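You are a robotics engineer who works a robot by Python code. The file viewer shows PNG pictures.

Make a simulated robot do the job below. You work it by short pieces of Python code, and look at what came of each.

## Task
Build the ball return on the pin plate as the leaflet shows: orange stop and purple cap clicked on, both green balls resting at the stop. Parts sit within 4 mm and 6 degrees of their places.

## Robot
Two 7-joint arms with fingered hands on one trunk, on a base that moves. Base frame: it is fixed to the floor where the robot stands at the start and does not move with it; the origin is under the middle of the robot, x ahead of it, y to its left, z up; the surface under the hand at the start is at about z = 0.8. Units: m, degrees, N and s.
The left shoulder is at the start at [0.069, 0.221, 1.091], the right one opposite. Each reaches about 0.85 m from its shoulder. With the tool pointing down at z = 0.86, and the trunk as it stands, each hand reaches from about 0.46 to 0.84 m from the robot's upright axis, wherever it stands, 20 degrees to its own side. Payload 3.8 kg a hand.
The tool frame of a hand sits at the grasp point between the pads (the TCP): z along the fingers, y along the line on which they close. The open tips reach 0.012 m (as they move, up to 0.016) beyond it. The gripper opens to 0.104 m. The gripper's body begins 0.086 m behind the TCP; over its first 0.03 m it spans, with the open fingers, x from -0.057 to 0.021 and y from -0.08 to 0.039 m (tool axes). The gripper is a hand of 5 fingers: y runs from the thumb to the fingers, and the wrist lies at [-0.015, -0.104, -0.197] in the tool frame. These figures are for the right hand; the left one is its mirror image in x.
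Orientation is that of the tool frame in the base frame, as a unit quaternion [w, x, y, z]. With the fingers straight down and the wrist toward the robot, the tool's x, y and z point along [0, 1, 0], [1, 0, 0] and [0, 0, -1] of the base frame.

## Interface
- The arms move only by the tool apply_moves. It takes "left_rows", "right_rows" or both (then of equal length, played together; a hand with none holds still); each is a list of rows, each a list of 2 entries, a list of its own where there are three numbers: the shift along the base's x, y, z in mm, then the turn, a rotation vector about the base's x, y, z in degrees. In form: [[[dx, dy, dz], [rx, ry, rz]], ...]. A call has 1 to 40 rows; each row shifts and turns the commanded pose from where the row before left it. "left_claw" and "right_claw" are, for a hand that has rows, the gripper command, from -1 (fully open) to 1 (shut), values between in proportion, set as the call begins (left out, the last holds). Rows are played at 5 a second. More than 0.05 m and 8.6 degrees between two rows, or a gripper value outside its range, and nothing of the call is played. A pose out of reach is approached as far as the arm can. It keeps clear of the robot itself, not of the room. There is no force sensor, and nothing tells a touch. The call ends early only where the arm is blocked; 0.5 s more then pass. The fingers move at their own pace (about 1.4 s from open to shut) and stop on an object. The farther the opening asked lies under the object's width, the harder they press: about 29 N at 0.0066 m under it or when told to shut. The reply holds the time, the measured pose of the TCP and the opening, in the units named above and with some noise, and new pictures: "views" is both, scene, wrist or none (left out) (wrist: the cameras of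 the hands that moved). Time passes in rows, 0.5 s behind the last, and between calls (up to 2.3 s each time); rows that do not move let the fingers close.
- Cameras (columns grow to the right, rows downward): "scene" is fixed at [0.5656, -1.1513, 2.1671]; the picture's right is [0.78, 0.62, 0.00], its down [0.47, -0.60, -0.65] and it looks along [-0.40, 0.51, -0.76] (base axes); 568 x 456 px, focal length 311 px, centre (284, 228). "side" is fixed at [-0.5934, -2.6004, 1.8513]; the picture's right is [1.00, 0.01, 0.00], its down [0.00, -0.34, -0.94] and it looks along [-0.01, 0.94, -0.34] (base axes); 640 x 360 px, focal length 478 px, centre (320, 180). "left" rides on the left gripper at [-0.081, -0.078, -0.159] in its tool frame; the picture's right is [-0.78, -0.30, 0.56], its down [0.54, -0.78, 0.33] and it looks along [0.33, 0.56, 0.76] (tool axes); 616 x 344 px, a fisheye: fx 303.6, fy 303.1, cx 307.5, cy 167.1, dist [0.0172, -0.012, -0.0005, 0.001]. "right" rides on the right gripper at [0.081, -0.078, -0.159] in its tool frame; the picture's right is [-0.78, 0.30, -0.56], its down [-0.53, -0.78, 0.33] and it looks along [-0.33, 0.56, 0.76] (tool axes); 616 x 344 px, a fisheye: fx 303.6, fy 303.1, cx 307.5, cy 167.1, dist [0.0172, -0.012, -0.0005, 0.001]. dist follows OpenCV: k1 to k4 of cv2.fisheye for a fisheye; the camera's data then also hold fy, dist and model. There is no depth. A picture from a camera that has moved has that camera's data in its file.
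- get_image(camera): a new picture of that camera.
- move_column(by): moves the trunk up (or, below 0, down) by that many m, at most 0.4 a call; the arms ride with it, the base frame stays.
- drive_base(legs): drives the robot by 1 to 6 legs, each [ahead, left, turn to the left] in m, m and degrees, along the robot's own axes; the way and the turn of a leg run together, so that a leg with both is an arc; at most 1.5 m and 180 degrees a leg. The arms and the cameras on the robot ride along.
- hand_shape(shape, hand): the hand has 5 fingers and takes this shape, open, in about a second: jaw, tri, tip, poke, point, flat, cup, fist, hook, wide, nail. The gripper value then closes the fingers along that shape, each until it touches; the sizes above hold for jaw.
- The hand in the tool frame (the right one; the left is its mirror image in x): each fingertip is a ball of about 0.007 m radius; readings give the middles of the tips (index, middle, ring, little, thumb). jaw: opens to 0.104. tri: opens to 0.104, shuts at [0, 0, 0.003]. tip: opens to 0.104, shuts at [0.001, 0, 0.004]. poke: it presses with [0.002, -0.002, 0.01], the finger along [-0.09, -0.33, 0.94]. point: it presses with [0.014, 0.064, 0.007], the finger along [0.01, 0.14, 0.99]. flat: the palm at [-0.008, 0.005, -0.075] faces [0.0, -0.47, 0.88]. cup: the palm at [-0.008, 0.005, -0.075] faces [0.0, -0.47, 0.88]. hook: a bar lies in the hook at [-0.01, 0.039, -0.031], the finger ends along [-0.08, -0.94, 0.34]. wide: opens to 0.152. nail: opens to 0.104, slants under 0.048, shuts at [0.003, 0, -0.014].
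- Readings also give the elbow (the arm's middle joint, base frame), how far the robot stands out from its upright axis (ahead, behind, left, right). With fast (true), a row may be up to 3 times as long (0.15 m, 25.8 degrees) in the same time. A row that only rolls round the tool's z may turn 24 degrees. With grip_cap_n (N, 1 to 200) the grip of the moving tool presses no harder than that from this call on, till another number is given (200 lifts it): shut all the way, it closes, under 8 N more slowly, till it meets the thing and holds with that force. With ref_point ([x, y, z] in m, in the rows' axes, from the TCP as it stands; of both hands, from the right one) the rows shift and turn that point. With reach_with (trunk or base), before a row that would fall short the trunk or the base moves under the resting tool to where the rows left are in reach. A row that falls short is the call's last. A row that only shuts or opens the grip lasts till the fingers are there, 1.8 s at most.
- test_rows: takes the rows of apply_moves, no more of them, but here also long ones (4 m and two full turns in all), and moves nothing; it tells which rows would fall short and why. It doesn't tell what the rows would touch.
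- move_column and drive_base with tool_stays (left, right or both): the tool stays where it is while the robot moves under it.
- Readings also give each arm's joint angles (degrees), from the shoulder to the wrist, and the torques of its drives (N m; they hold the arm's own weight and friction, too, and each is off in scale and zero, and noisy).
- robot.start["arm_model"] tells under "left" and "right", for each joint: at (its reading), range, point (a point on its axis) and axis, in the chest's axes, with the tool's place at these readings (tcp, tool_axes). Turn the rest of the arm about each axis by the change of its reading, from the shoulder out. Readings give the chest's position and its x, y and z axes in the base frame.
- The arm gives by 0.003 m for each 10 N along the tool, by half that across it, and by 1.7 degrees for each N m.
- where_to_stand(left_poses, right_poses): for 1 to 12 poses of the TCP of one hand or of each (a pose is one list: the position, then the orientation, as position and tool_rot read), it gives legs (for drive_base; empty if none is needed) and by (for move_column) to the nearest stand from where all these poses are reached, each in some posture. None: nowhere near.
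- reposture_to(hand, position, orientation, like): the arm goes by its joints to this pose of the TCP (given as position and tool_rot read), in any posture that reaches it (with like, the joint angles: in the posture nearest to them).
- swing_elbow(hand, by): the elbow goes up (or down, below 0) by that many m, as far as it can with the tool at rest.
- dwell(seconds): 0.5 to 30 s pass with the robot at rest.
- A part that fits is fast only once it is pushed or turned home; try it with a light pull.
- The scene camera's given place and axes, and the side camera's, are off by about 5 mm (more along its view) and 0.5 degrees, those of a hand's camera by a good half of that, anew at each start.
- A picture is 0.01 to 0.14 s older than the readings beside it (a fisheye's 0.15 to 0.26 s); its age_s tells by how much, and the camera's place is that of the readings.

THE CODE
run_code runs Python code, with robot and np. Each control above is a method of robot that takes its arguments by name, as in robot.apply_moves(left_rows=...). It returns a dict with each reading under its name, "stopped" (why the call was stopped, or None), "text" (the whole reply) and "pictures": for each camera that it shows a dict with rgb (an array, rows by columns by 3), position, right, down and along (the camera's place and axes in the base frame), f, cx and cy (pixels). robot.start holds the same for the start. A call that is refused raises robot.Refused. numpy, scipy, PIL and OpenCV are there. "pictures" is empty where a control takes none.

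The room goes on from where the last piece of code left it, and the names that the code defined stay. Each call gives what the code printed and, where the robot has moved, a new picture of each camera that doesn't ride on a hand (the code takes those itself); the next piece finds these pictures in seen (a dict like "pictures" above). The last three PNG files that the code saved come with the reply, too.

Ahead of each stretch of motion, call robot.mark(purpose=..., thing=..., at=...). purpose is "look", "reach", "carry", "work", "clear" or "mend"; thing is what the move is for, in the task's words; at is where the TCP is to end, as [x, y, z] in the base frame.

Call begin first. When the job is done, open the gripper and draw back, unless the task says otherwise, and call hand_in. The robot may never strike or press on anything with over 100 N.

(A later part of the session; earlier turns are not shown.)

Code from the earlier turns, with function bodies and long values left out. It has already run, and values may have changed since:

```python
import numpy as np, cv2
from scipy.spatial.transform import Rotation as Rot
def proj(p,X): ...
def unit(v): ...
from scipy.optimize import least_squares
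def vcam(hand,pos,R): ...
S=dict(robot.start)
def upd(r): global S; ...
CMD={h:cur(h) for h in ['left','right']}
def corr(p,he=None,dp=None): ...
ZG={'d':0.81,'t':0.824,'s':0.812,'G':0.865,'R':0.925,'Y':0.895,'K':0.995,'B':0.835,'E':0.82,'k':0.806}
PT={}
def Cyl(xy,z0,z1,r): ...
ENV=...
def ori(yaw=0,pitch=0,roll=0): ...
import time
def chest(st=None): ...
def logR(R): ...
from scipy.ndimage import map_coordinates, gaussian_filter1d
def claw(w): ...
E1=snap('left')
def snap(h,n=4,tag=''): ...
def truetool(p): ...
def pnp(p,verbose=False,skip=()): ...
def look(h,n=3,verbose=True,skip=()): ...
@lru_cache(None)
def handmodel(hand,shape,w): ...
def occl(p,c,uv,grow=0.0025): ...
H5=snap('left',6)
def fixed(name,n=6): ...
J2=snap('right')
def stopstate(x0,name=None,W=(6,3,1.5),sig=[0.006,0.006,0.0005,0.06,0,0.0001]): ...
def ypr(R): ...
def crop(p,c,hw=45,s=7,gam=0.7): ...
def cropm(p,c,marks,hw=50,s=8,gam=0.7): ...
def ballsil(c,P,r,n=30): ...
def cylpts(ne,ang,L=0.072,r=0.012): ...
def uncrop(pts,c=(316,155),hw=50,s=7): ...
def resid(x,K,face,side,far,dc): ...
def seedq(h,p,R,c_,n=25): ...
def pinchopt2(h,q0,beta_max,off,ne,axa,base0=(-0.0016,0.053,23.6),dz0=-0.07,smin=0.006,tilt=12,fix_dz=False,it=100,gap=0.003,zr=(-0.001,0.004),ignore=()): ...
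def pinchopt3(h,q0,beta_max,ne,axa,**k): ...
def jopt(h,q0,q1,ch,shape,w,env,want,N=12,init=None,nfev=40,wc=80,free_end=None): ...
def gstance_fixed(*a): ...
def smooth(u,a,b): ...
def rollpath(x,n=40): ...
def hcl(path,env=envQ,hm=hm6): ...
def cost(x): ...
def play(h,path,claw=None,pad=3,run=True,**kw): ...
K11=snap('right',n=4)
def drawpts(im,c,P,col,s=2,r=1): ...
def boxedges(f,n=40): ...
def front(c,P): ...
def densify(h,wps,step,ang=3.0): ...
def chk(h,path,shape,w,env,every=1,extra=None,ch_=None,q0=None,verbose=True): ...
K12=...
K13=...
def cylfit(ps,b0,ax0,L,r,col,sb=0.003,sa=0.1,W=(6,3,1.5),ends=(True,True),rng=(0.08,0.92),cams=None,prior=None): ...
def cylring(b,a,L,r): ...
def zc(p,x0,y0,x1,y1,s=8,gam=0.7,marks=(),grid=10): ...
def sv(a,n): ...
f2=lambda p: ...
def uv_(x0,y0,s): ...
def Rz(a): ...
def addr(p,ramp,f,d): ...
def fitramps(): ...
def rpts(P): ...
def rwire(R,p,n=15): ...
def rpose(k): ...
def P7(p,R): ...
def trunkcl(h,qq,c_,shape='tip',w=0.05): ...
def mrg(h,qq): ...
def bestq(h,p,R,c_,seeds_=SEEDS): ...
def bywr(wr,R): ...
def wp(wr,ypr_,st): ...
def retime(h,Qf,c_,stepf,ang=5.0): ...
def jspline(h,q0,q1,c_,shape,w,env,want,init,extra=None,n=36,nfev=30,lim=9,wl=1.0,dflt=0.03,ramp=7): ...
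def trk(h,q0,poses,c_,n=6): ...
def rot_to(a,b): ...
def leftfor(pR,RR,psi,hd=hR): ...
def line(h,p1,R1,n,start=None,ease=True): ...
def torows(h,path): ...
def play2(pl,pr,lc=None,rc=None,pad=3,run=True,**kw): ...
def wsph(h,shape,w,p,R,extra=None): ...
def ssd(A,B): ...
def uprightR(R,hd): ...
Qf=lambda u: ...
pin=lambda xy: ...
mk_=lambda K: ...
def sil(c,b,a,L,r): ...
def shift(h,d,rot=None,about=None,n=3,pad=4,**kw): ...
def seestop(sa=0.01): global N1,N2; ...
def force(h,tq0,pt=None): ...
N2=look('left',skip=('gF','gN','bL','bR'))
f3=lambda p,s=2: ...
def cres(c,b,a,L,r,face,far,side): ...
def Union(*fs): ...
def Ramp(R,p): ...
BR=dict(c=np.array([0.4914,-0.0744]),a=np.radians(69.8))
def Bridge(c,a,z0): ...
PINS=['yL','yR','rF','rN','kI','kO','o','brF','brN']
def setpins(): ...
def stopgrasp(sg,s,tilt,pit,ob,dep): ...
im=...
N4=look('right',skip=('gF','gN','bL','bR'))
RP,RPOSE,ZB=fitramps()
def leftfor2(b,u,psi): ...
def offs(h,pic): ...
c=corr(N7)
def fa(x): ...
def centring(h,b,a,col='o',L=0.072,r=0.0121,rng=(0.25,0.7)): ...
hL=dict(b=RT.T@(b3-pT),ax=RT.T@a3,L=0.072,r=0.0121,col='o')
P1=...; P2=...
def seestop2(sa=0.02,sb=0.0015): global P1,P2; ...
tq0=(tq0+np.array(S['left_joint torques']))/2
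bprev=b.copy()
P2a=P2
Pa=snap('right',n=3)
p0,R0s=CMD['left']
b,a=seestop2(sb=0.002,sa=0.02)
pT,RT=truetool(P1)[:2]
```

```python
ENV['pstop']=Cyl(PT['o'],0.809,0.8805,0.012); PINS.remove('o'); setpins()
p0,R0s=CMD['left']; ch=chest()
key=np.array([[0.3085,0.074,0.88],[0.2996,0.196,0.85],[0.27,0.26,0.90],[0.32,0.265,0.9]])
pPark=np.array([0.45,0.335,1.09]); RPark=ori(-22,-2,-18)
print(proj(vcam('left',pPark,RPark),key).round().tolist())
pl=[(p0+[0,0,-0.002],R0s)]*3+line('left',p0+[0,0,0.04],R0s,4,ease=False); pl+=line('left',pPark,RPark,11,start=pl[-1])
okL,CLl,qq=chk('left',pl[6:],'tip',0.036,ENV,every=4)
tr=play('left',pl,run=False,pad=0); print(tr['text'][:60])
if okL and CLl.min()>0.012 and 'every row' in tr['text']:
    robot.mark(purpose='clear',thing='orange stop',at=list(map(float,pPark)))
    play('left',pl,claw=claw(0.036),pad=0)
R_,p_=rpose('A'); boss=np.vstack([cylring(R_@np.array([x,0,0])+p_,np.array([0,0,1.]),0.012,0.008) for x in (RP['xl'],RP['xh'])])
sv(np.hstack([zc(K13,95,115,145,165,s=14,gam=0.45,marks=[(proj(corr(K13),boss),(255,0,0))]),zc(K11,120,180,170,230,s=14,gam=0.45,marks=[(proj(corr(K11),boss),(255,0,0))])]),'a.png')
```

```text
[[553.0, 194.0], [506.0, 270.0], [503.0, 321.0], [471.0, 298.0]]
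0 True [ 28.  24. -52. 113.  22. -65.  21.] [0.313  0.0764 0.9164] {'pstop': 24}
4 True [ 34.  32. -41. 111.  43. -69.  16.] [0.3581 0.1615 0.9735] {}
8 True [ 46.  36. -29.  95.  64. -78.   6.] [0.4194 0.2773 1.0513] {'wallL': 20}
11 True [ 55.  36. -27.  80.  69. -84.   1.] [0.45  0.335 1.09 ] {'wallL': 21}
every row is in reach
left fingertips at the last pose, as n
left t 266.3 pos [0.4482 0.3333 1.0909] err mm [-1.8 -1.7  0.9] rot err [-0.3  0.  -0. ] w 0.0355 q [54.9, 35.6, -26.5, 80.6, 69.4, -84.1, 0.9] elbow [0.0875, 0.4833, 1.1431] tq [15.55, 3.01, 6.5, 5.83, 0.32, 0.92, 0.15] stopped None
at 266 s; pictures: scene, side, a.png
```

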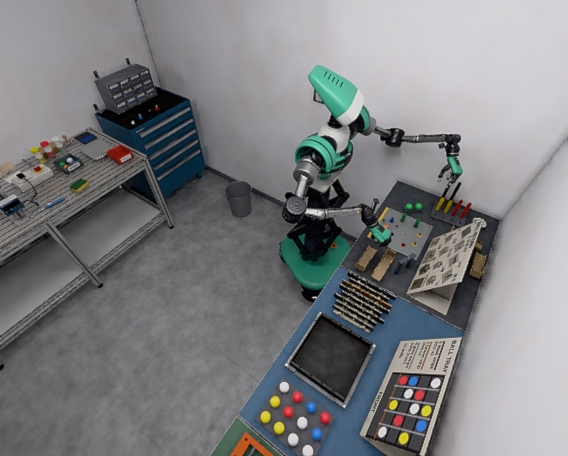

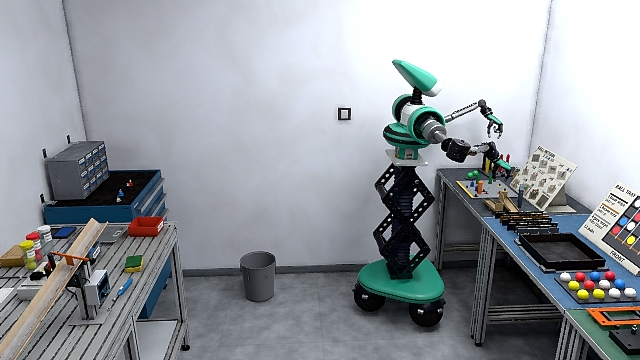

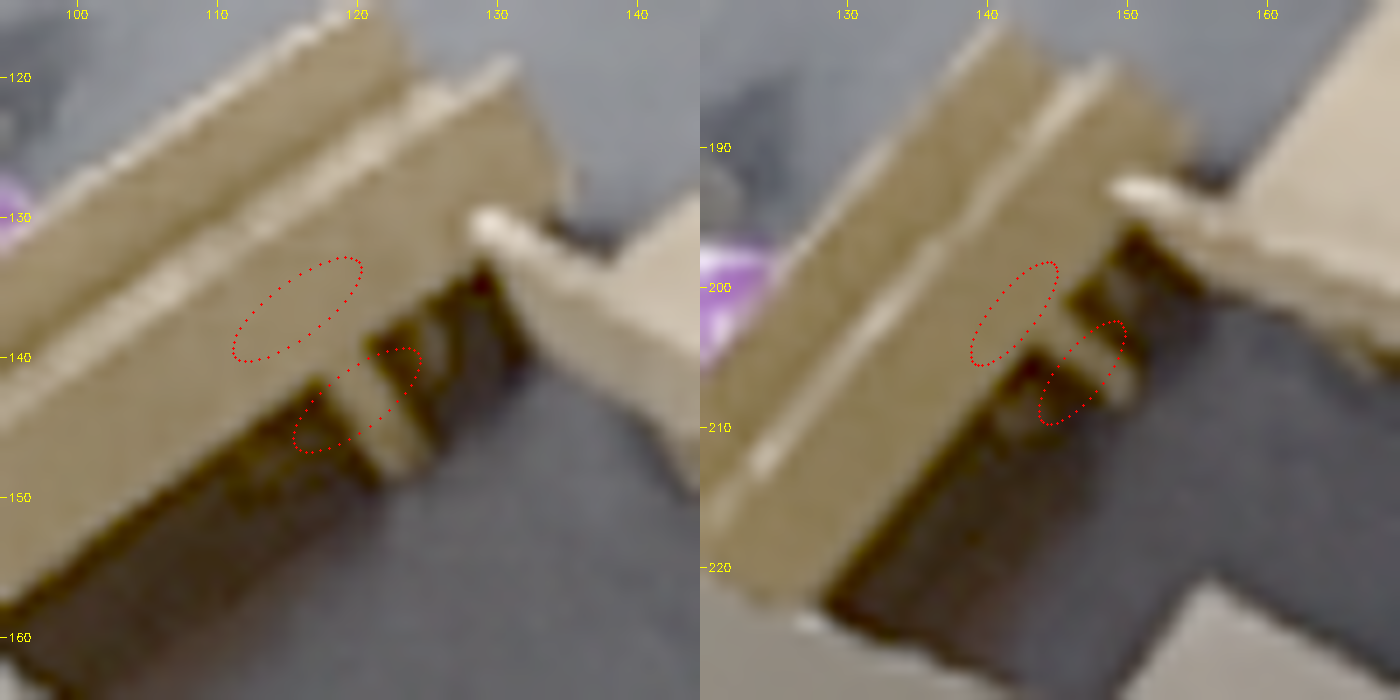

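```python
RS=dict(L=0.1754,w=0.0241,t=0.003,hw=0.0145,zb=0.0249,sg=0.0714,Zt=0.0655,lr=0.057,lr2=0.0805,dl=0.001,d0=0.001,de=0.001,xh=0.0666,xl=0.1463,wf=0.0231,lf=0.0021)
def rgeom(P):
    L,w,t,hw=P['L'],P['w'],P['t'],P['hw']; bot=lambda X:P['zb']-X*P['sg']; top=lambda X:bot(X)+hw; Zt=P['Zt']; d0,de=P['d0'],P['de']; E=[]
    def e(a,b): E.append((a,b))
    Lt=L+P['dl']
    for y in (w,w-t): e((0.004,y,top(0.004)),(Lt,y,top(Lt)))
    for y in (-w,-w+t):
        e((P['lr2'],y,top(P['lr2'])),(Lt,y,top(Lt))); e((P['lr'],y,Zt),(P['lr2'],y,top(P['lr2']))); e((0.005,y,Zt),(P['lr'],y,Zt))
    for y in (w,-w): e((d0,y,bot(d0)),(L,y,bot(L)))
    for y in (w,w-t,-w+t,-w): e((L,y,bot(L)+(t if abs(y)<w else 0)),(Lt,y,top(Lt)))
    e((de,-w,Zt),(de,w-t,Zt)); e((de+t,-w+t,Zt),(de+t,w-t,Zt)); e((d0,-w,bot(0)),(d0,w,bot(0))); e((d0,-w,bot(0)),(de,-w,Zt))
    e((d0,w,bot(0)),(d0+(de-d0)*0.35,w,top(0)))
    for dx in (0,t): e((d0+(de-d0)*0.35+dx,w-t,top(0)+0.002),(de+dx,w-t,Zt))
    e((L,-w+t,bot(L)+t),(L,w-t,bot(L)+t)); e((L,-w,bot(L)),(L,w,bot(L)))
    for x in (P['xh'],P['xl']):
        for y in (P['wf'],-P['wf']):
            for dx in (P['lf'],-P['lf']): e((x+dx,y,0.0005),(x+dx,y,bot(x)))
    return np.array(E)
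def rsolid(P,X,m=0.0006):
    L,w,t,hw=P['L'],P['w'],P['t'],P['hw']; x,y,z=X[...,0],X[...,1],X[...,2]; n=z-(P['zb']-x*P['sg']); ay=np.abs(y)
    inx=(x>P['d0']+m)&(x<L-m)&(ay<w-m)&(n>m)
    s=inx&((n<t-m)|((ay>w-t+m)&(n<hw-m)))
    zr=np.minimum(P['Zt'],P['Zt']+(x-P['lr'])/(P['lr2']-P['lr'])*(P['zb']-P['lr2']*P['sg']+hw-P['Zt']))
    s|=inx&(y<-w+t-m)&(z<zr-1.5*m)
    s|=inx&(x<P['de']+t-m)&(y<w-t-m)&(z<P['Zt']-m)
    for xf in (P['xh'],P['xl']): s|=(z>0)&(n<m)&(((np.abs(x-xf)<P['lf']-m)&(ay<P['wf']-m))|((x-xf)**2+y*y<0.0095**2))
    return s
HMASK={}
def handocc(p,c,uv):
    try: return np.asarray(occl(p,c,uv),bool)
    except Exception as ex_: print('occl',ex_); return np.zeros(len(uv),bool)
def edgesamples(geom,ds=0.004):
    I=[];U=[]
    for i,(a,b) in enumerate(geom):
        n=max(2,int(np.linalg.norm(b-a)/ds)); I+=[i]*n; U+=list((np.arange(n)+0.5)/n*0.9+0.05)
    return np.array(I),np.array(U)
def visible(c,R,p,Xl,solid,env=None):
    o=R.T@(c['position']-p); d=o-Xl; D=np.linalg.norm(d,axis=1,keepdims=True); d=d/D
    s=np.r_[np.arange(0.0008,0.03,0.0006),np.arange(0.03,0.19,0.0012)]
    v=~solid(Xl[:,None]+d[:,None]*s[None,:,None]).any(1)
    if env:
        s=np.linspace(0.004,0.3,70); Pw=((Xl[:,None]+d[:,None]*np.minimum(s[None,:,None],D[:,None])).reshape(-1,3))@R.T+p
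        for f in env: v&=(f(Pw).reshape(len(Xl),-1)>0.0015).all(1)
    return v
def findedges(img,uv,nrm,W,gmin=3.0):
    s=np.arange(-W-1.5,W+1.51,0.25); tg=np.c_[-nrm[:,1],nrm[:,0]]; prof=0
    for o in (-1,0,1):
        Q=uv[:,None]+nrm[:,None]*s[None,:,None]+tg[:,None]*o
        prof=prof+np.stack([map_coordinates(img[...,k],[Q[...,1],Q[...,0]],order=1,mode='nearest') for k in range(3)],-1)/3
    g=np.linalg.norm(gaussian_filter1d(prof,2.0,axis=1,order=1),axis=2)*4/1.73
    pk=(g[:,1:-1]>=g[:,:-2])&(g[:,1:-1]>g[:,2:])&(np.abs(s[1:-1])<=W)[None]
    sc=np.where(pk,g[:,1:-1]*np.exp(-0.5*(s[1:-1]/(0.8*W))**2)[None],0); j=sc.argmax(1)+1; i=np.arange(len(uv))
    den=g[i,j-1]-2*g[i,j]+g[i,j+1]; off=np.where(den<0,0.5*(g[i,j-1]-g[i,j+1])/np.minimum(den,-1e-9),0)
    return s[j]+off*0.25,g[i,j],(sc.max(1)>0)&(g[i,j]>gmin)
def edgeobs(pic,c,R,p,geom,solid,W,env=None,ds=0.004):
    I,U=edgesamples(geom,ds); Xl=geom[I,0]+(geom[I,1]-geom[I,0])*U[:,None]; T=geom[I,1]-geom[I,0]; T/=np.linalg.norm(T,axis=1,keepdims=True)
    X=Xl@R.T+p; uv=proj(c,X); tg=proj(c,X+T@R.T*0.001)-uv; ln=np.linalg.norm(tg,axis=1); tg/=np.maximum(ln,1e-9)[:,None]; nrm=np.c_[-tg[:,1],tg[:,0]]
    H_,W_=c['rgb'].shape[:2]; ok=(uv[:,0]>5)&(uv[:,0]<W_-6)&(uv[:,1]>5)&(uv[:,1]<H_-6)&(ln>0.12)&(np.hypot(uv[:,0]-c['cx'],uv[:,1]-c['cy'])<325)&((X-c['position'])@c['along']>0)
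    ok[ok]&=visible(c,R,p,Xl[ok],solid,env)
    if ok.any() and 'hand' in pic: ok[ok]&=~handocc(pic,c,uv[ok])
    if not ok.any(): return None
    img=np.asarray(c['rgb'],float); d,g,good=findedges(img,uv[ok],nrm[ok],W)
    ix=np.where(ok)[0][good]
    return dict(I=I[ix],U=U[ix],n=nrm[ix],t=uv[ix]+nrm[ix]*d[good,None],w=np.minimum(1,g[good]/15)**0.5,c=c)
def edgeres(o,R,p,geom,c=None):
    Xl=geom[o['I'],0]+(geom[o['I'],1]-geom[o['I'],0])*o['U'][:,None]
    return ((proj(c or o['c'],Xl@R.T+p)-o['t'])*o['n']).sum(1)*o['w']
def mvcam(c,d):
    Q=Rot.from_rotvec(d[3:]).as_matrix(); e=dict(c); e['position']=c['position']+d[:3]
    for k in('right','down','along'): e[k]=Q@c[k]
    return e
VIEWS=[(K11,'B'),(K13,'B'),(K12,'B'),(H5,'A'),(E1,'A'),(J2,'C'),(N2,'C'),(P1,'C'),(P1,'D'),(P2,'C'),(P2,'D'),(N4,'D')]
def shapefit(Ws=(2.5,1.8,1.3)):
    keys=list(RS); x=np.r_[[RS[k] for k in keys],np.concatenate([RPOSE[k] for k in 'ABCD']),ZB]; n0=len(keys)
    pics=list({id(v[0]):v[0] for v in VIEWS}.values()); ix={id(p):i for i,p in enumerate(pics)}; cs=[corr(p) for p in pics]; x=np.r_[x,np.zeros(6*len(pics))]; x00=x.copy()
    def un(x): return dict(zip(keys,x[:n0])),{k:(Rz(x[n0+3*i+2]),np.array([x[n0+3*i],x[n0+3*i+1],x[n0+12]])) for i,k in enumerate('ABCD')},x[n0+13:].reshape(-1,6)
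    for W in Ws:
        P,po,dc=un(x); G=rgeom(P); ob=[]
        for p,k in VIEWS:
            env=[ENV['ramp'+j] for j in 'ABCD' if j!=k]+[ENV['bridge'],ENV['support'],ENV['leaflet']]
            ob.append(edgeobs(p,mvcam(cs[ix[id(p)]],dc[ix[id(p)]]),*po[k],G,lambda X:rsolid(P,X),W,env))
        def f(x):
            P,po,dc=un(x); G=rgeom(P)
            return np.concatenate([edgeres(o,*po[k],G,mvcam(cs[ix[id(p)]],dc[ix[id(p)]]))/0.5 for o,(p,k) in zip(ob,VIEWS) if o is not None]+[(dc[:,:3]/0.0006).ravel(),(dc[:,3:]/0.0015).ravel(),[(x[n0+12]-0.8)/0.0005],(x[:n0]-x00[:n0])/np.where(np.array(keys)=='sg',0.01,0.002)])
        r=least_squares(f,x,loss='soft_l1',x_scale=0.001,max_nfev=12); x=r.x
        print(W,[0 if o is None else len(o['I']) for o in ob],'rms',np.sqrt(np.mean(r.fun**2))*0.5)
    P,po,dc=un(x); print({k:round(v*1000,1) for k,v in P.items()}); print({k:(v[1],np.degrees(np.arctan2(v[0][1,0],v[0][0,0])).round(2)) for k,v in po.items()}); print((dc[:,:3]*1000).round(1).tolist())
    return P,po,[mvcam(c,d) for c,d in zip(cs,dc)],ob
t0=time.time(); RS2,RPO,cs_,ob_=shapefit(); print(time.time()-t0)
def gwire(geom,R,p,ds=0.004):
    I,U=edgesamples(geom,ds); return (geom[I,0]+(geom[I,1]-geom[I,0])*U[:,None])@R.T+p
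o=ob_[9]; o2=ob_[10]
sv(zc(P2,145,120,350,344,s=5,marks=[(o['t'],(0,255,0)),(o2['t'],(0,255,0)),(proj(o['c'],gwire(rgeom(RS2),*RPO['C'])),(255,0,0)),(proj(o['c'],gwire(rgeom(RS2),*RPO['D'])),(255,0,0))]),'a.png')
o=ob_[7]
sv(zc(P1,300,0,500,135,s=7,marks=[(proj(o['c'],gwire(rgeom(RS2),*RPO['C'])),(255,0,0)),(proj(o['c'],gwire(rgeom(RS2),*RPO['D'])),(255,0,0))]),'b.png')
```

```text
2.5 [287, 288, 297, 308, 295, 230, 179, 215, 193, 230, 253, 65] rms 0.7499085332606961
1.8 [293, 284, 290, 301, 277, 228, 178, 221, 187, 225, 238, 64] rms 0.6191250368829434
1.3 [284, 282, 277, 301, 262, 228, 177, 193, 179, 224, 240, 61] rms 0.43216107211175403
{'L': np.float64(174.4), 'w': np.float64(24.2), 't': np.float64(3.0), 'hw': np.float64(14.8), 'zb': np.float64(23.3), 'sg': np.float64(66.0), 'Zt': np.float64(66.0), 'lr': np.float64(54.6), 'lr2': np.float64(79.5), 'dl': np.float64(-0.2), 'd0': np.float64(0.5), 'de': np.float64(0.3), 'xh': np.float64(67.0), 'xl': np.float64(147.8), 'wf': np.float64(23.1), 'lf': np.float64(0.1)}
{'A': (array([0.5987, 0.3072, 0.8   ]), np.float64(3.82)), 'B': (array([0.7945, 0.0993, 0.8   ]), np.float64(93.84)), 'C': (array([ 0.4063, -0.0449,  0.8   ]), np.float64(-88.52)), 'D': (array([ 0.3201, -0.2283,  0.8   ]), np.float64(93.23))}
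[[-0.8, -0.8, -0.2], [1.0, 0.9, 0.2], [-0.0, -0.0, 0.5], [0.6, 0.6, -0.7], [-0.6, -0.6, -0.1], [-0.1, 0.0, 0.1], [0.2, -0.8, -0.4], [-0.2, 1.4, 0.2], [0.7, 0.3, 0.6], [-0.5, -0.5, -0.2]]
11.24256682395935
at 266 s; pictures: a.png, b.png
```

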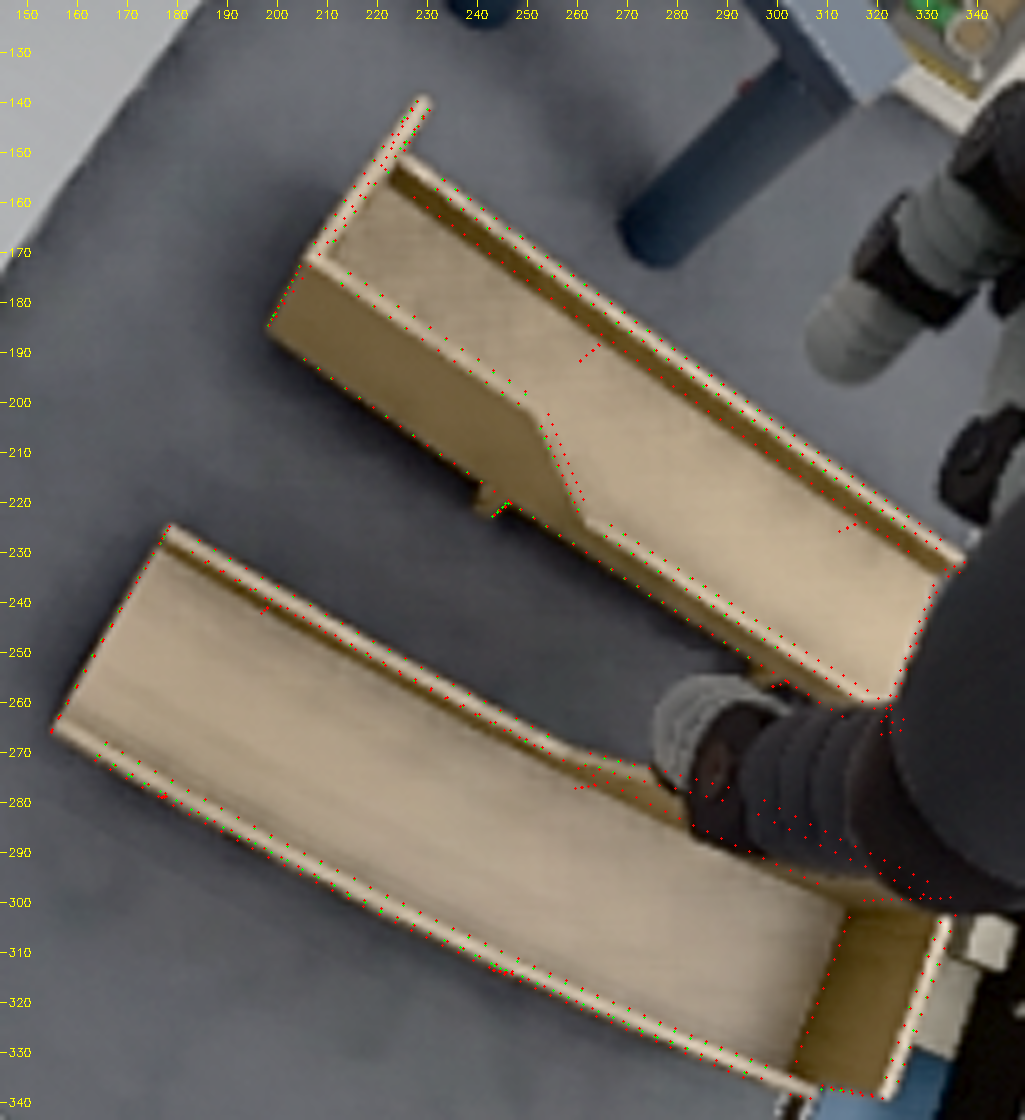

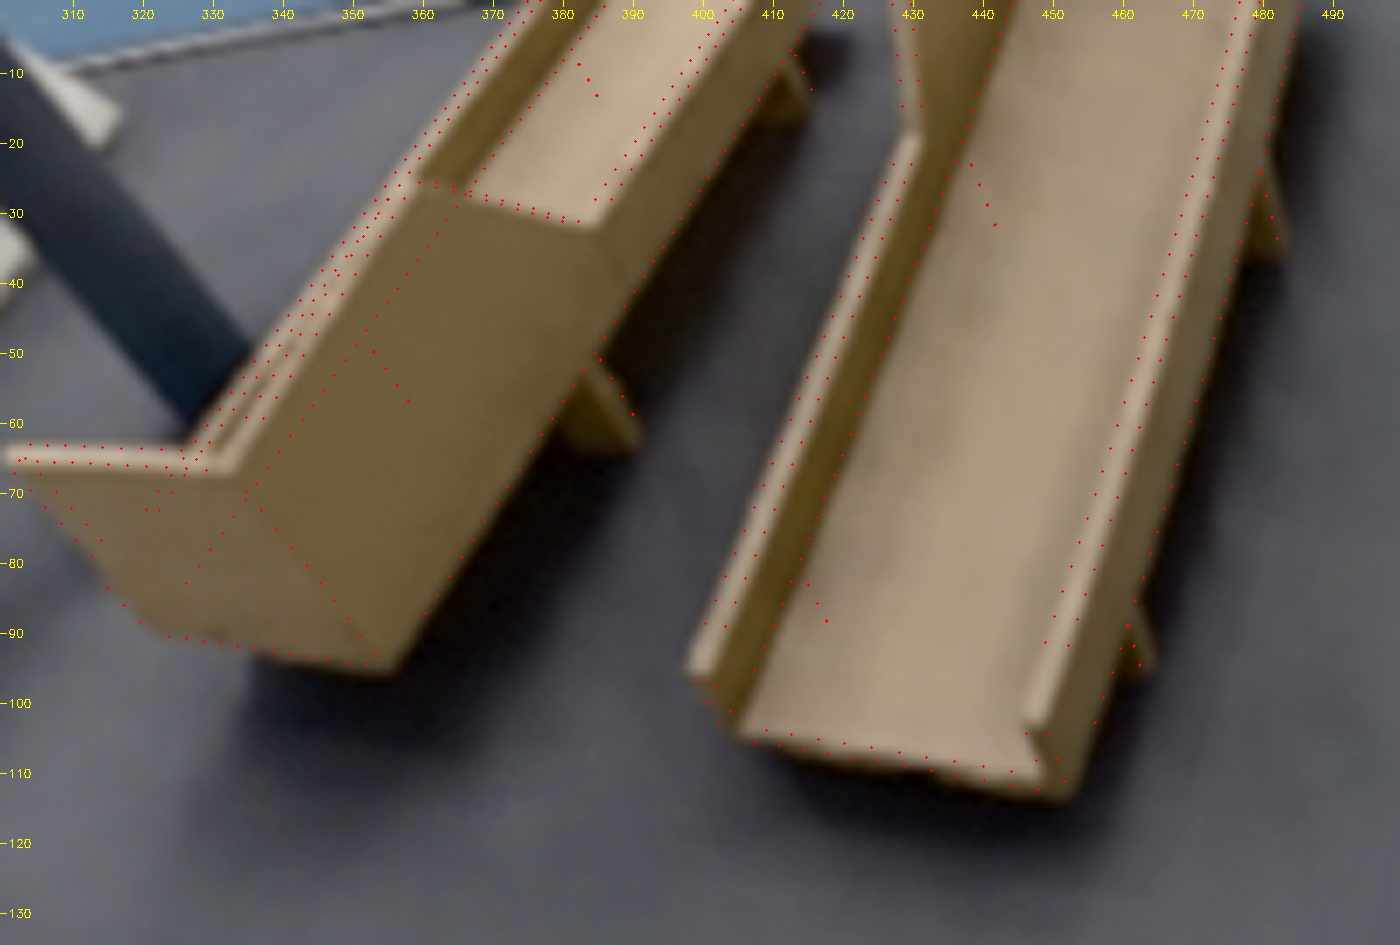

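```python
RS=dict(RS2); RS.update(lf=0.002,xh=0.0654,xl=0.1454)
RGEO=rgeom(RS)[:-8]; RSOL=lambda X:rsolid(RS,X)
RP.update(zb=RS['zb'],sg=RS['sg'],L=RS['L'],xh=RS['xh'],xl=RS['xl'],hw=RS['hw'])
for k in 'ABCD': ENV['ramp'+k]=Ramp(*RPO[k])
def pfit(pics,R0,p0,geom,solid,sp=(0.003,0.003,0.0005),sr=(0.002,0.002,0.03),Ws=(3,2,1.3),env=None,ctr=(0.085,0,0.025),cams=None,verbose=True,camsd=None):
    cams=cams or [corr(p) for p in pics]; ctr=np.array(ctr); nc=len(pics)-1 if camsd else 0; x=np.zeros(6+3*nc)
    def un(x):
        R=Rot.from_rotvec(x[3:6]).as_matrix()@R0; return R,p0+R0@ctr+x[:3]-R@ctr
    cm=lambda x,i:cams[i] if (i==0 or not nc) else mvcam(cams[i],np.r_[x[3+3*i:6+3*i],0,0,0])
    for W in Ws:
        ob=[edgeobs(p,cm(x,i),*un(x),geom,solid,W,env) for i,p in enumerate(pics)]
        f=lambda x:np.concatenate([edgeres(o,*un(x),geom,cm(x,i))/0.7 for i,o in enumerate(ob) if o is not None]+[x[:3]/np.array(sp),x[3:6]/np.array(sr),x[6:]/(camsd or 1)])
        r=least_squares(f,x,loss='soft_l1',x_scale=np.r_[[1e-3]*3,[0.01]*3,[1e-3]*3*nc],max_nfev=15); x=r.x
    sd=np.sqrt(np.diag(np.linalg.inv(r.jac.T@r.jac)))
    if verbose: print('  fit n',[0 if o is None else len(o['I']) for o in ob],'rms %.2f'%(np.sqrt(np.mean(r.fun**2))*0.7),'d mm',(x[:3]*1000).round(1),'deg',np.degrees(x[3:6]).round(2),'sd',(sd[:3]*1000).round(1),np.degrees(sd[3:6]).round(2),(x[6:]*1000).round(1))
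    return (*un(x),ob)
def rampgrasp(R,p,h,X=0.084,n=0.0078,flip=False):
    y=R[:,1]*(-1 if flip else 1); z=-R[:,2]; Rt=np.c_[np.cross(y,z),y,z]
    return p+R@np.array([X,0,RS['zb']-X*RS['sg']+n+0.003]),Rt
pgC,RgC=rampgrasp(*RPO['C'],'right'); print(pgC,ypr(RgC))
print(np.shape(handmodel('right','tri',0.062)))
envC={k:v for k,v in ENV.items()}
dP,dR=offs('right',look('right',skip=('gF','gN','bL','bR','o'))); print(dP*1000)
path=line('right',pgC+[0,0,0.05]-dP,RgC,7)
ok,CL,qq=chk('right',[(p+dP,R) for p,R in path]+line('right',pgC,RgC,4,start=(pgC+[0,0,0.05],RgC),ease=False),'tri',0.062,ENV,every=1)
```

```text
[ 0.4085 -0.1289  0.8286] [1.4833 0.     0.    ]
(112, 4)
   pnp ['yL', 'yR', 'rF', 'rN', 'kI', 'kO'] [ 0.01 -0.17 -0.31  0.01 -0.03 -0.04] res 0.32
[2.3189 1.8298 0.2901]
0 True [ 47.  75. -63. 124.  43. -56.  58.] [ 0.3531 -0.1237  0.9571] {}
1 True [ 47.  73. -64. 121.  41. -56.  59.] [ 0.3618 -0.1245  0.9447] {}
2 True [ 46.  70. -64. 118.  39. -56.  59.] [ 0.3723 -0.1255  0.9298] {}
3 True [ 46.  67. -65. 114.  37. -56.  59.] [ 0.3834 -0.1266  0.9141] {}
4 True [ 46.  64. -66. 111.  35. -56.  59.] [ 0.3939 -0.1275  0.8992] {'bridge': 20}
5 True [ 46.  62. -66. 107.  33. -55.  59.] [ 0.4027 -0.1284  0.8868] {'bridge': 9}
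6 True [ 46.  61. -67. 105.  32. -55.  59.] [ 0.4085 -0.1289  0.8786] {'rampC': 22, 'bridge': 3}
7 True [ 45.  60. -67. 104.  31. -54.  60.] [ 0.4085 -0.1289  0.8661] {'rampC': 14, 'bridge': 1}
8 True [ 44.  59. -68. 102.  30. -53.  60.] [ 0.4085 -0.1289  0.8536] {'rampC': 10, 'rampD': 30, 'bridge': 4}
9 True [ 43.  58. -68. 101.  28. -51.  61.] [ 0.4085 -0.1289  0.8411] {'rampC': 8, 'rampD': 25, 'bridge': 5}
10 True [ 42.  57. -69.  99.  27. -50.  61.] [ 0.4085 -0.1289  0.8286] {'bench': 18, 'rampC': 7, 'rampD': 23, 'bridge': 5}
at 266 s; pictures: none, as the robot has not moved
```

```python
import inspect
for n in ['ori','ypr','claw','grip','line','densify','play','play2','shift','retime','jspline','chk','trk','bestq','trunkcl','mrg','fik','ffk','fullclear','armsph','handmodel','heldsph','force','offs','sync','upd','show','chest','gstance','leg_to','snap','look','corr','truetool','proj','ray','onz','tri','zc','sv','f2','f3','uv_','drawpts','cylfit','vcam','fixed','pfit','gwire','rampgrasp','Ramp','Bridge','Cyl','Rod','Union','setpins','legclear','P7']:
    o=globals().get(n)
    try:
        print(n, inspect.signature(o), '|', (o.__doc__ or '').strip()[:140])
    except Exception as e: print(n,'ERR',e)
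print(ENV.keys())
print(RS)
print(BR)
print({k:(ypr(v[0]) if False else None, v[1]) for k,v in RPO.items()})
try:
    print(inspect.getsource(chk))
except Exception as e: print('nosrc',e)
```

```text
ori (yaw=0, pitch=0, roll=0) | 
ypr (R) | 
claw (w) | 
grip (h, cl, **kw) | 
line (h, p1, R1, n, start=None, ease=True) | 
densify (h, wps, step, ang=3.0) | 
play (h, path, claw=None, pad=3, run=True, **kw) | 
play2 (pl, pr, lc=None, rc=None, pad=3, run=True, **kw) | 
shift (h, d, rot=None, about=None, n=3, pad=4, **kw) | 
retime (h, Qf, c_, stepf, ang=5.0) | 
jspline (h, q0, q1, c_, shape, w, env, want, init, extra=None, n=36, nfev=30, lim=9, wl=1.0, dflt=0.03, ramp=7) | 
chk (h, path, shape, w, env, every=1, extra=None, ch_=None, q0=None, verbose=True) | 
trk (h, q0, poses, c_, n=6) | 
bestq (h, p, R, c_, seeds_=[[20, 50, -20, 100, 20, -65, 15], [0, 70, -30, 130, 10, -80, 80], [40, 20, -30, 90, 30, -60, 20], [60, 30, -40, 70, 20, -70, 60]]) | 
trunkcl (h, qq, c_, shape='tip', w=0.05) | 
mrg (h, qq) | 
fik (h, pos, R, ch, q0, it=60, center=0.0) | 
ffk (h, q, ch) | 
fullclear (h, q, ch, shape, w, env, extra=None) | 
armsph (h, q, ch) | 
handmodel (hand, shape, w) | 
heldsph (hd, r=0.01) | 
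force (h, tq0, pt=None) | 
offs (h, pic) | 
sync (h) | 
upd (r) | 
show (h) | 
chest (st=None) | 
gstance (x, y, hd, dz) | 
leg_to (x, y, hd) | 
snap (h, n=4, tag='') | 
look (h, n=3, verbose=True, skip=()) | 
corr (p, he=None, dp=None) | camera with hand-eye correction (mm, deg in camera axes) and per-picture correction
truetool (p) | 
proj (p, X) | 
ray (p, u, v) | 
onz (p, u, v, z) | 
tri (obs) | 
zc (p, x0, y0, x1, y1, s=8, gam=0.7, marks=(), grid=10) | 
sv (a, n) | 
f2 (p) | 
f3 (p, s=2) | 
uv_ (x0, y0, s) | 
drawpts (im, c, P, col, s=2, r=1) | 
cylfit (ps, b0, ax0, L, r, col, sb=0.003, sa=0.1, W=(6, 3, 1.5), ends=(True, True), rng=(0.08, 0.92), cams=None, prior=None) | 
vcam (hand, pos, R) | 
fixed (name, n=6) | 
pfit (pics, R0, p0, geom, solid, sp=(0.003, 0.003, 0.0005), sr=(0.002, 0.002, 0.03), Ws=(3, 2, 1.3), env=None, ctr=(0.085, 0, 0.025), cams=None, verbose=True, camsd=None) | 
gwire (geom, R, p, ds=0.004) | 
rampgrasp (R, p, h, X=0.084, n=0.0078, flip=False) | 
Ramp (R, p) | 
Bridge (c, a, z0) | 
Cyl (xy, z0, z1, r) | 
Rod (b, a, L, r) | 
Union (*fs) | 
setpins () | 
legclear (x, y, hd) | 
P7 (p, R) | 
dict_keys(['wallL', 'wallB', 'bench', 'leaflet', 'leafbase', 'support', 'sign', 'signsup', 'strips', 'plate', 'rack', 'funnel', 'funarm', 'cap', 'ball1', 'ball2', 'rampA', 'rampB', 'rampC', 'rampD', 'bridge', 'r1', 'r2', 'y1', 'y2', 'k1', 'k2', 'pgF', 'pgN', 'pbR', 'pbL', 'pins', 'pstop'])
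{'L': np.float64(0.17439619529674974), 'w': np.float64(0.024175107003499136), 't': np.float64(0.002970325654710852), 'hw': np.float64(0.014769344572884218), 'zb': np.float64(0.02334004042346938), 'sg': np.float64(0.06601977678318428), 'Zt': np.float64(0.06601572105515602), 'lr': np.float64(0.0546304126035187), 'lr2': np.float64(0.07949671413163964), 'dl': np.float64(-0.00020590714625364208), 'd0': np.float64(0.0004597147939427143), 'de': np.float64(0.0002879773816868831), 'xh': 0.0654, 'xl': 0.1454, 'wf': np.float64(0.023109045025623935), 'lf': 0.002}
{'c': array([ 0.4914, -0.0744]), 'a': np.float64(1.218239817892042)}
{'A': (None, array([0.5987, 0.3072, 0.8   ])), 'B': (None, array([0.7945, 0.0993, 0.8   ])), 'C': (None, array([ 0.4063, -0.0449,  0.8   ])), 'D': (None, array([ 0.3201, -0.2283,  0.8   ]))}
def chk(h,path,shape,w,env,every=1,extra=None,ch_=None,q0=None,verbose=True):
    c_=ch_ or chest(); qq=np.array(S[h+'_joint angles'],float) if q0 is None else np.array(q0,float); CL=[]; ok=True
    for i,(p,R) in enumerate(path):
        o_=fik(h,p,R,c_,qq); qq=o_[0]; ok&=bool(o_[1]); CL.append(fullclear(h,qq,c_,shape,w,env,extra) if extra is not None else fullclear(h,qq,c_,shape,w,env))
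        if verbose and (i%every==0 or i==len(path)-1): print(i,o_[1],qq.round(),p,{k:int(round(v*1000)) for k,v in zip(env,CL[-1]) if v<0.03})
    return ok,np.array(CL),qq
at 266 s; pictures: none, as the robot has not moved
```

```python
pr=snap('right',3); pl=snap('left',3); sc=fixed('scene')
sv(f2(pr),'a.png'); sv(f2(pl),'b.png'); sv(f2(sc),'c.png')
```

```text
at 266 s; pictures: a.png, b.png, c.png
```

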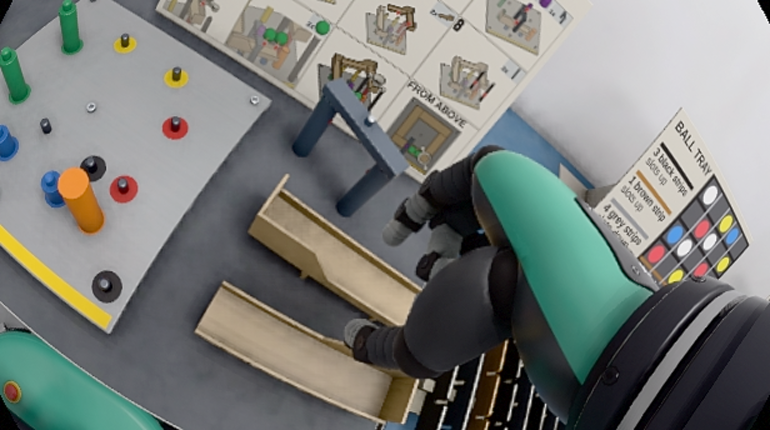

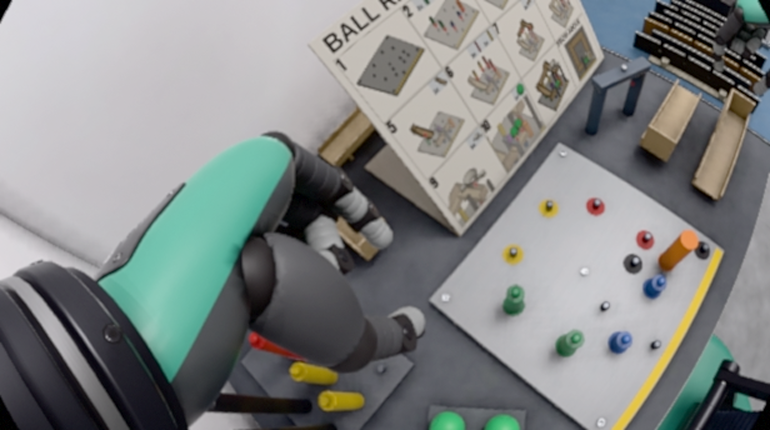

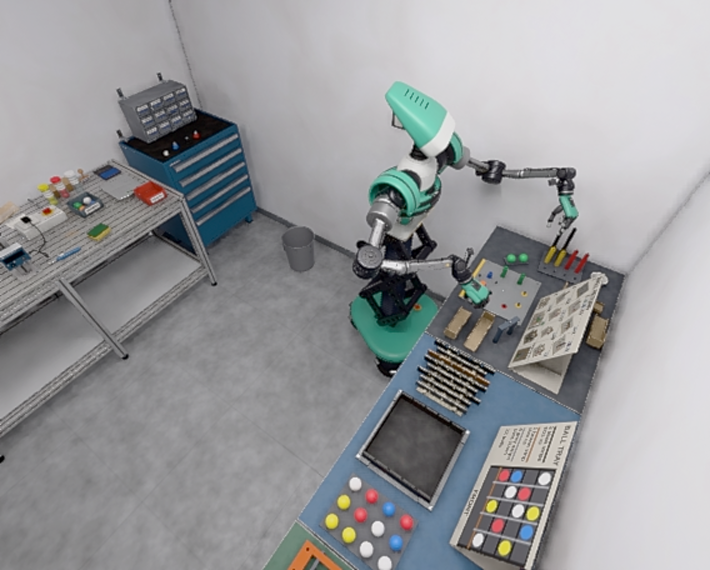

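```python
SK=('gF','gN','bL','bR','o')
pnp(pr,True,SK); pnp(pl,True,SK)
for k in 'CD':
    env={n:ENV[n] for n in ['rampC','rampD','bridge'] if n!='ramp'+k}
    R_,p_,ob=pfit([pr,pl],*RPO[k],RGEO,RSOL,env=env)
    print(k,p_.round(4),np.degrees(np.arctan2(R_[1,0],R_[0,0])).round(2))
    globals()['fit'+k]=(R_,p_)
im=f3(pr,2); c=corr(pr)
for R_,p_ in (fitC,fitD): drawpts(im,c,gwire(RGEO,R_,p_),(255,0,0))
sv(im,'a.png')
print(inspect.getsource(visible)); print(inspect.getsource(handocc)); print(RGEO.shape)
```

```text
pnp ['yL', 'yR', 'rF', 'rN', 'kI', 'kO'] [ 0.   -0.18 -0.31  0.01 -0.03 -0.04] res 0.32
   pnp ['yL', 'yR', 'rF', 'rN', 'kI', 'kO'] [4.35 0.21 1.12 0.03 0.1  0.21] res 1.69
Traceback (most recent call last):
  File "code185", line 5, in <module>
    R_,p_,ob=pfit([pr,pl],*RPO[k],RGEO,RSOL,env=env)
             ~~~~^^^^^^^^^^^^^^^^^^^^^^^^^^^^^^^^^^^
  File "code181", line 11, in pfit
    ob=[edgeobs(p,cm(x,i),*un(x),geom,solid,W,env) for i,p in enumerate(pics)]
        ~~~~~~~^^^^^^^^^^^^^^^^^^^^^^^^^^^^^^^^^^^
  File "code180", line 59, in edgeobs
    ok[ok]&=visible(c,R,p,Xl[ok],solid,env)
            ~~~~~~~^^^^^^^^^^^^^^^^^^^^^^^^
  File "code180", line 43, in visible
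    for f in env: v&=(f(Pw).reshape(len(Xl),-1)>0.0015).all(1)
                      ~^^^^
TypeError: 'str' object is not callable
at 266 s; pictures: none, as the robot has not moved
```

```python
for k in 'CD':
    env=[ENV[n] for n in ['rampC','rampD','bridge'] if n!='ramp'+k]
    R_,p_,ob=pfit([pr,pl],*RPO[k],RGEO,RSOL,env=env)
    print(k,p_.round(4),np.degrees(np.arctan2(R_[1,0],R_[0,0])).round(2))
    globals()['fit'+k]=(R_,p_)
im=f3(pr,2); c=corr(pr)
for R_,p_ in (fitC,fitD): drawpts(im,c,gwire(RGEO,R_,p_),(255,0,0))
sv(im,'a.png')
print(RGEO.shape)
```

```text
fit n [215, 265] rms 0.43 d mm [ 0.2 -0.5 -0.2] deg [-0.   -0.01 -0.08] sd [0.1 0.1 0.2] [0.1  0.1  0.08] []
C [ 0.4066 -0.0455  0.7998] -88.6
  fit n [234, 273] rms 0.50 d mm [ 0.1 -0.1 -0.1] deg [ 0.15 -0.05 -0.12] sd [0.1 0.1 0.2] [0.18 0.13 0.07] []
D [ 0.32   -0.2283  0.7997] 93.11
(23, 2, 3)
at 266 s; pictures: a.png
```

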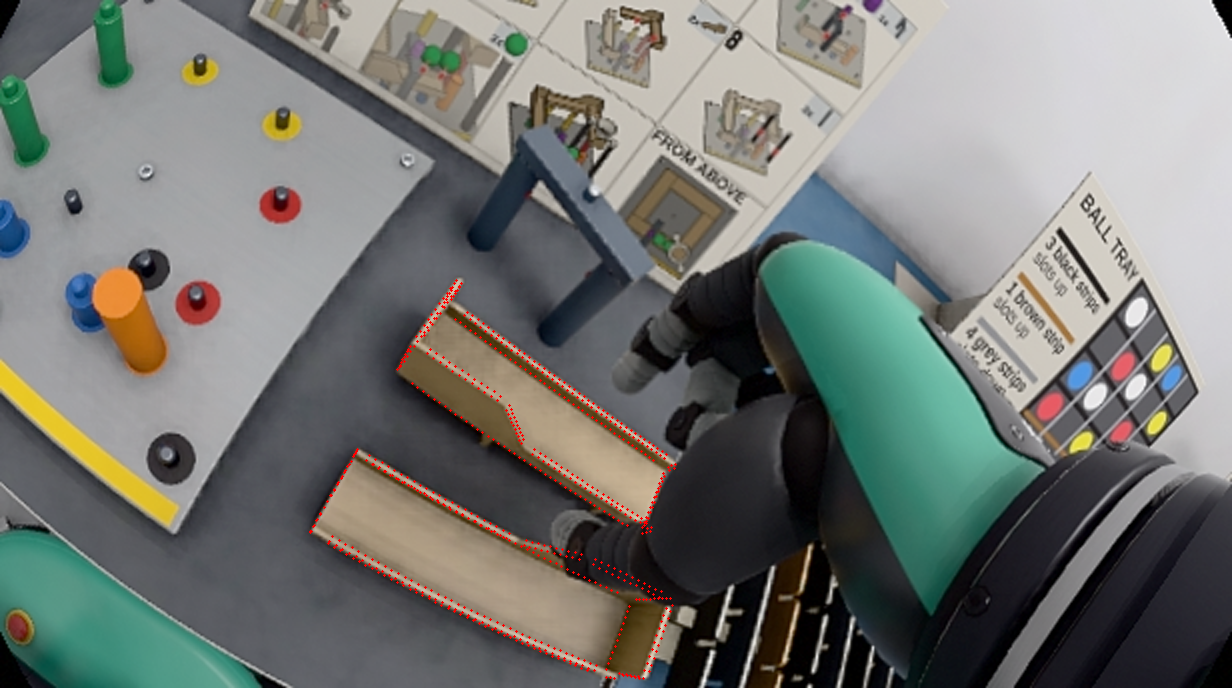

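```python
RPO['C']=fitC; RPO['D']=fitD
ENV['rampC']=Ramp(*fitC); ENV['rampD']=Ramp(*fitD)
env={k:ENV[k] for k in ['bridge','rampC','rampD','leaflet','strips','bench','pstop']}
for X in (0.095,0.103,0.11):
  for w in (0.062,0.066):
    pg,Rg=rampgrasp(*fitC,'right',X)
    Rg=ori(1.5,0,0)
    path=densify('right',[(pg+[-0.012,0,0.075],Rg),(pg+[-0.002,0,0.03],Rg),(pg,Rg)],0.006)
    ok,CL,q=chk('right',path,'tri',w,env,verbose=False)
    print(X,w,pg.round(4),ok,dict(zip(env,(CL.min(0)*1000).round(1))),q.round())
# placement
d=np.array(PT['bR'])-np.array(PT['bL']); print(np.linalg.norm(d),np.degrees(np.arctan2(d[1],d[0])))
```

```text
0.095 0.062 [ 0.4089 -0.1404  0.8277] True {'bridge': np.float64(8.1), 'rampC': np.float64(6.3), 'rampD': np.float64(21.8), 'leaflet': np.float64(110.4), 'strips': np.float64(55.3), 'bench': np.float64(16.7), 'pstop': np.float64(143.6)} [ 42.  58. -69.  99.  28. -49.  60.]
0.095 0.066 [ 0.4089 -0.1404  0.8277] True {'bridge': np.float64(7.6), 'rampC': np.float64(8.3), 'rampD': np.float64(20.5), 'leaflet': np.float64(109.1), 'strips': np.float64(55.3), 'bench': np.float64(16.7), 'pstop': np.float64(143.6)} [ 42.  58. -69.  99.  28. -49.  60.]
0.103 0.062 [ 0.4091 -0.1484  0.8271] True {'bridge': np.float64(14.3), 'rampC': np.float64(6.3), 'rampD': np.float64(20.2), 'leaflet': np.float64(110.7), 'strips': np.float64(48.8), 'bench': np.float64(16.1), 'pstop': np.float64(149.2)} [ 42.  59. -68.  98.  29. -47.  60.]
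0.103 0.066 [ 0.4091 -0.1484  0.8271] True {'bridge': np.float64(14.0), 'rampC': np.float64(8.3), 'rampD': np.float64(19.3), 'leaflet': np.float64(109.3), 'strips': np.float64(48.8), 'bench': np.float64(16.1), 'pstop': np.float64(149.2)} [ 42.  59. -68.  98.  29. -47.  60.]
0.11 0.062 [ 0.4093 -0.1554  0.8267] True {'bridge': np.float64(20.5), 'rampC': np.float64(6.3), 'rampD': np.float64(19.3), 'leaflet': np.float64(110.8), 'strips': np.float64(43.5), 'bench': np.float64(15.7), 'pstop': np.float64(154.2)} [ 42.  60. -68.  98.  29. -47.  59.]
0.11 0.066 [ 0.4093 -0.1554  0.8267] True {'bridge': np.float64(20.2), 'rampC': np.float64(8.3), 'rampD': np.float64(18.4), 'leaflet': np.float64(109.5), 'strips': np.float64(43.5), 'bench': np.float64(15.7), 'pstop': np.float64(154.2)} [ 42.  60. -68.  98.  29. -47.  59.]
0.0800957372767529 -85.83451401947724
at 266 s; pictures: none, as the robot has not moved
```

```python
def ramptarget(a,b,zt):
    a=np.array(PT[a]); b=np.array(PT[b]); d=unit(b-a); ang=np.arctan2(d[1],d[0]); R=Rz(ang); m=(a+b)/2
    return R,np.r_[m-d*(RS['xh']+RS['xl'])/2,zt]
TB=ramptarget('bL','bR',ZG['d']+0.025); print(TB[1],np.degrees(np.arctan2(TB[0][1,0],TB[0][0,0])))
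pgC,_=rampgrasp(*fitC,'right',0.103); RgC=ori(1.4,0,0)
def inh(R,p,pt,Rt): return Rt.T@R,Rt.T@(p-pt)
def toolfor(Rw,pw,ih): Rt=Rw@ih[0].T; return pw-Rt@ih[1],Rt
IH=inh(*fitC,pgC,RgC)
pp,Rp=toolfor(*TB,IH); print(pp,ypr(Rp))
env={k:ENV[k] for k in ['bridge','rampD','leaflet','pstop','pgF','pgN','pins']}
path=densify('right',[(pgC+[0,0,0.07],RgC),(pgC,RgC),(pgC+[0,0,0.09],RgC),(pp+[0,0,0.06],Rp),(pp,Rp)],0.02)
ok,CL,q=chk('right',path,'tri',0.048,env,every=3)
print(ok,trunkcl('right',q,chest()),mrg('right',q))
```

```text
[0.2949 0.2614 0.8345] -85.83451401947724
[0.3023 0.1586 0.8618] [ 4.1656 -0.0123  0.0017]
0 True [ 47.  75. -63. 122.  43. -55.  58.] [ 0.3578 -0.1297  0.9514] {}
3 True [ 47.  67. -65. 111.  38. -55.  57.] [ 0.3963 -0.1437  0.9107] {}
6 True [ 44.  62. -67. 103.  32. -51.  58.] [ 0.4091 -0.1484  0.8621] {'bridge': 14}
9 True [ 43.  60. -68. 101.  30. -49.  59.] [ 0.4091 -0.1484  0.8451] {'bridge': 17, 'rampD': 27}
12 True [ 47.  64. -66. 107.  36. -55.  57.] [ 0.4091 -0.1484  0.8991] {'bridge': 20}
15 True [ 48.  62. -65. 112.  35. -61.  60.] [ 0.3966 -0.1123  0.9177] {'bridge': 29}
18 True [ 48.  56. -67. 115.  30. -69.  65.] [ 0.3777 -0.0581  0.9185] {}
21 True [ 49.  48. -69. 116.  25. -76.  69.] [ 0.3589 -0.0039  0.9194] {}
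24 True [ 49.  39. -71. 116.  22. -82.  72.] [0.34   0.0503 0.9202] {}
27 True [ 50.  30. -74. 113.  18. -88.  75.] [0.3212 0.1044 0.921 ] {}
30 True [ 51.  20. -77. 109.  16. -92.  78.] [0.3023 0.1586 0.9218] {}
33 True [ 47.  20. -80. 102.  11. -84.  80.] [0.3023 0.1586 0.8618] {}
True 0.1266943948942697 30.53861681913689
at 266 s; pictures: none, as the robot has not moved
```

```python
robot.mark(purpose='reach',thing='ramp for the blue posts',at=pgC.tolist())
upd(robot.hand_shape(shape='tri',hand='right')); print(S['right_grip_width'],S['right_fingertips'])
off=np.array([0.0023,0.0018,0.0003])
p0,R0_=CMD['right']
path=line('right',pgC+[-0.001,0,0.035]-off,RgC,9)
env={k:ENV[k] for k in ['bridge','rampC','rampD','leaflet']}
ok,CL,q=chk('right',path,'tri',0.075,env,verbose=False); print(ok,(CL.min(0)*1000).round())
if ok and CL.min()>0.008:
    play('right',path,claw=claw(0.066),pad=4,grip_cap_n=12)
    pr=look('right',skip=SK); pl=look('left',skip=SK); print(offs('right',pr)[0]*1000, np.degrees(logR(offs('right',pr)[1])))
    sv(f3(pr,2),'a.png')
```

```text
0.1018 [[0.008, 0.0577, 0.0032], [-0.0086, 0.0564, 0.0051], [-0.0255, -0.0076, -0.055], [-0.0362, -0.008, -0.0621], [-0.0005, -0.0592, 0.0015]]
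True [ 15.  24.  15. 122.]
right t 270.0 pos [ 0.4057 -0.1478  0.8627] err mm [-0.1  2.4  0.9] rot err [0.3 0.2 0.1] w 0.0668 q [45.0, 62.4, -68.6, 103.6, 32.3, -50.8, 59.6] elbow [0.0657, -0.3715, 1.1607] tq [13.86, 3.28, 6.76, 2.72, -0.51, 0.65, -0.39] stopped None
   pnp ['yR', 'rF'] [-0.18 -0.11 -0.15  0.02 -0.03 -0.01] res 0.19
   pnp ['yL', 'yR', 'rF', 'rN', 'kI', 'kO'] [-0.06  0.16 -0.02 -0.02 -0.01  0.03] res 0.22
[0.0416 2.521  1.3016] [ 0.2671  0.1057 -0.1686]
at 270 s; pictures: scene, side, a.png
```

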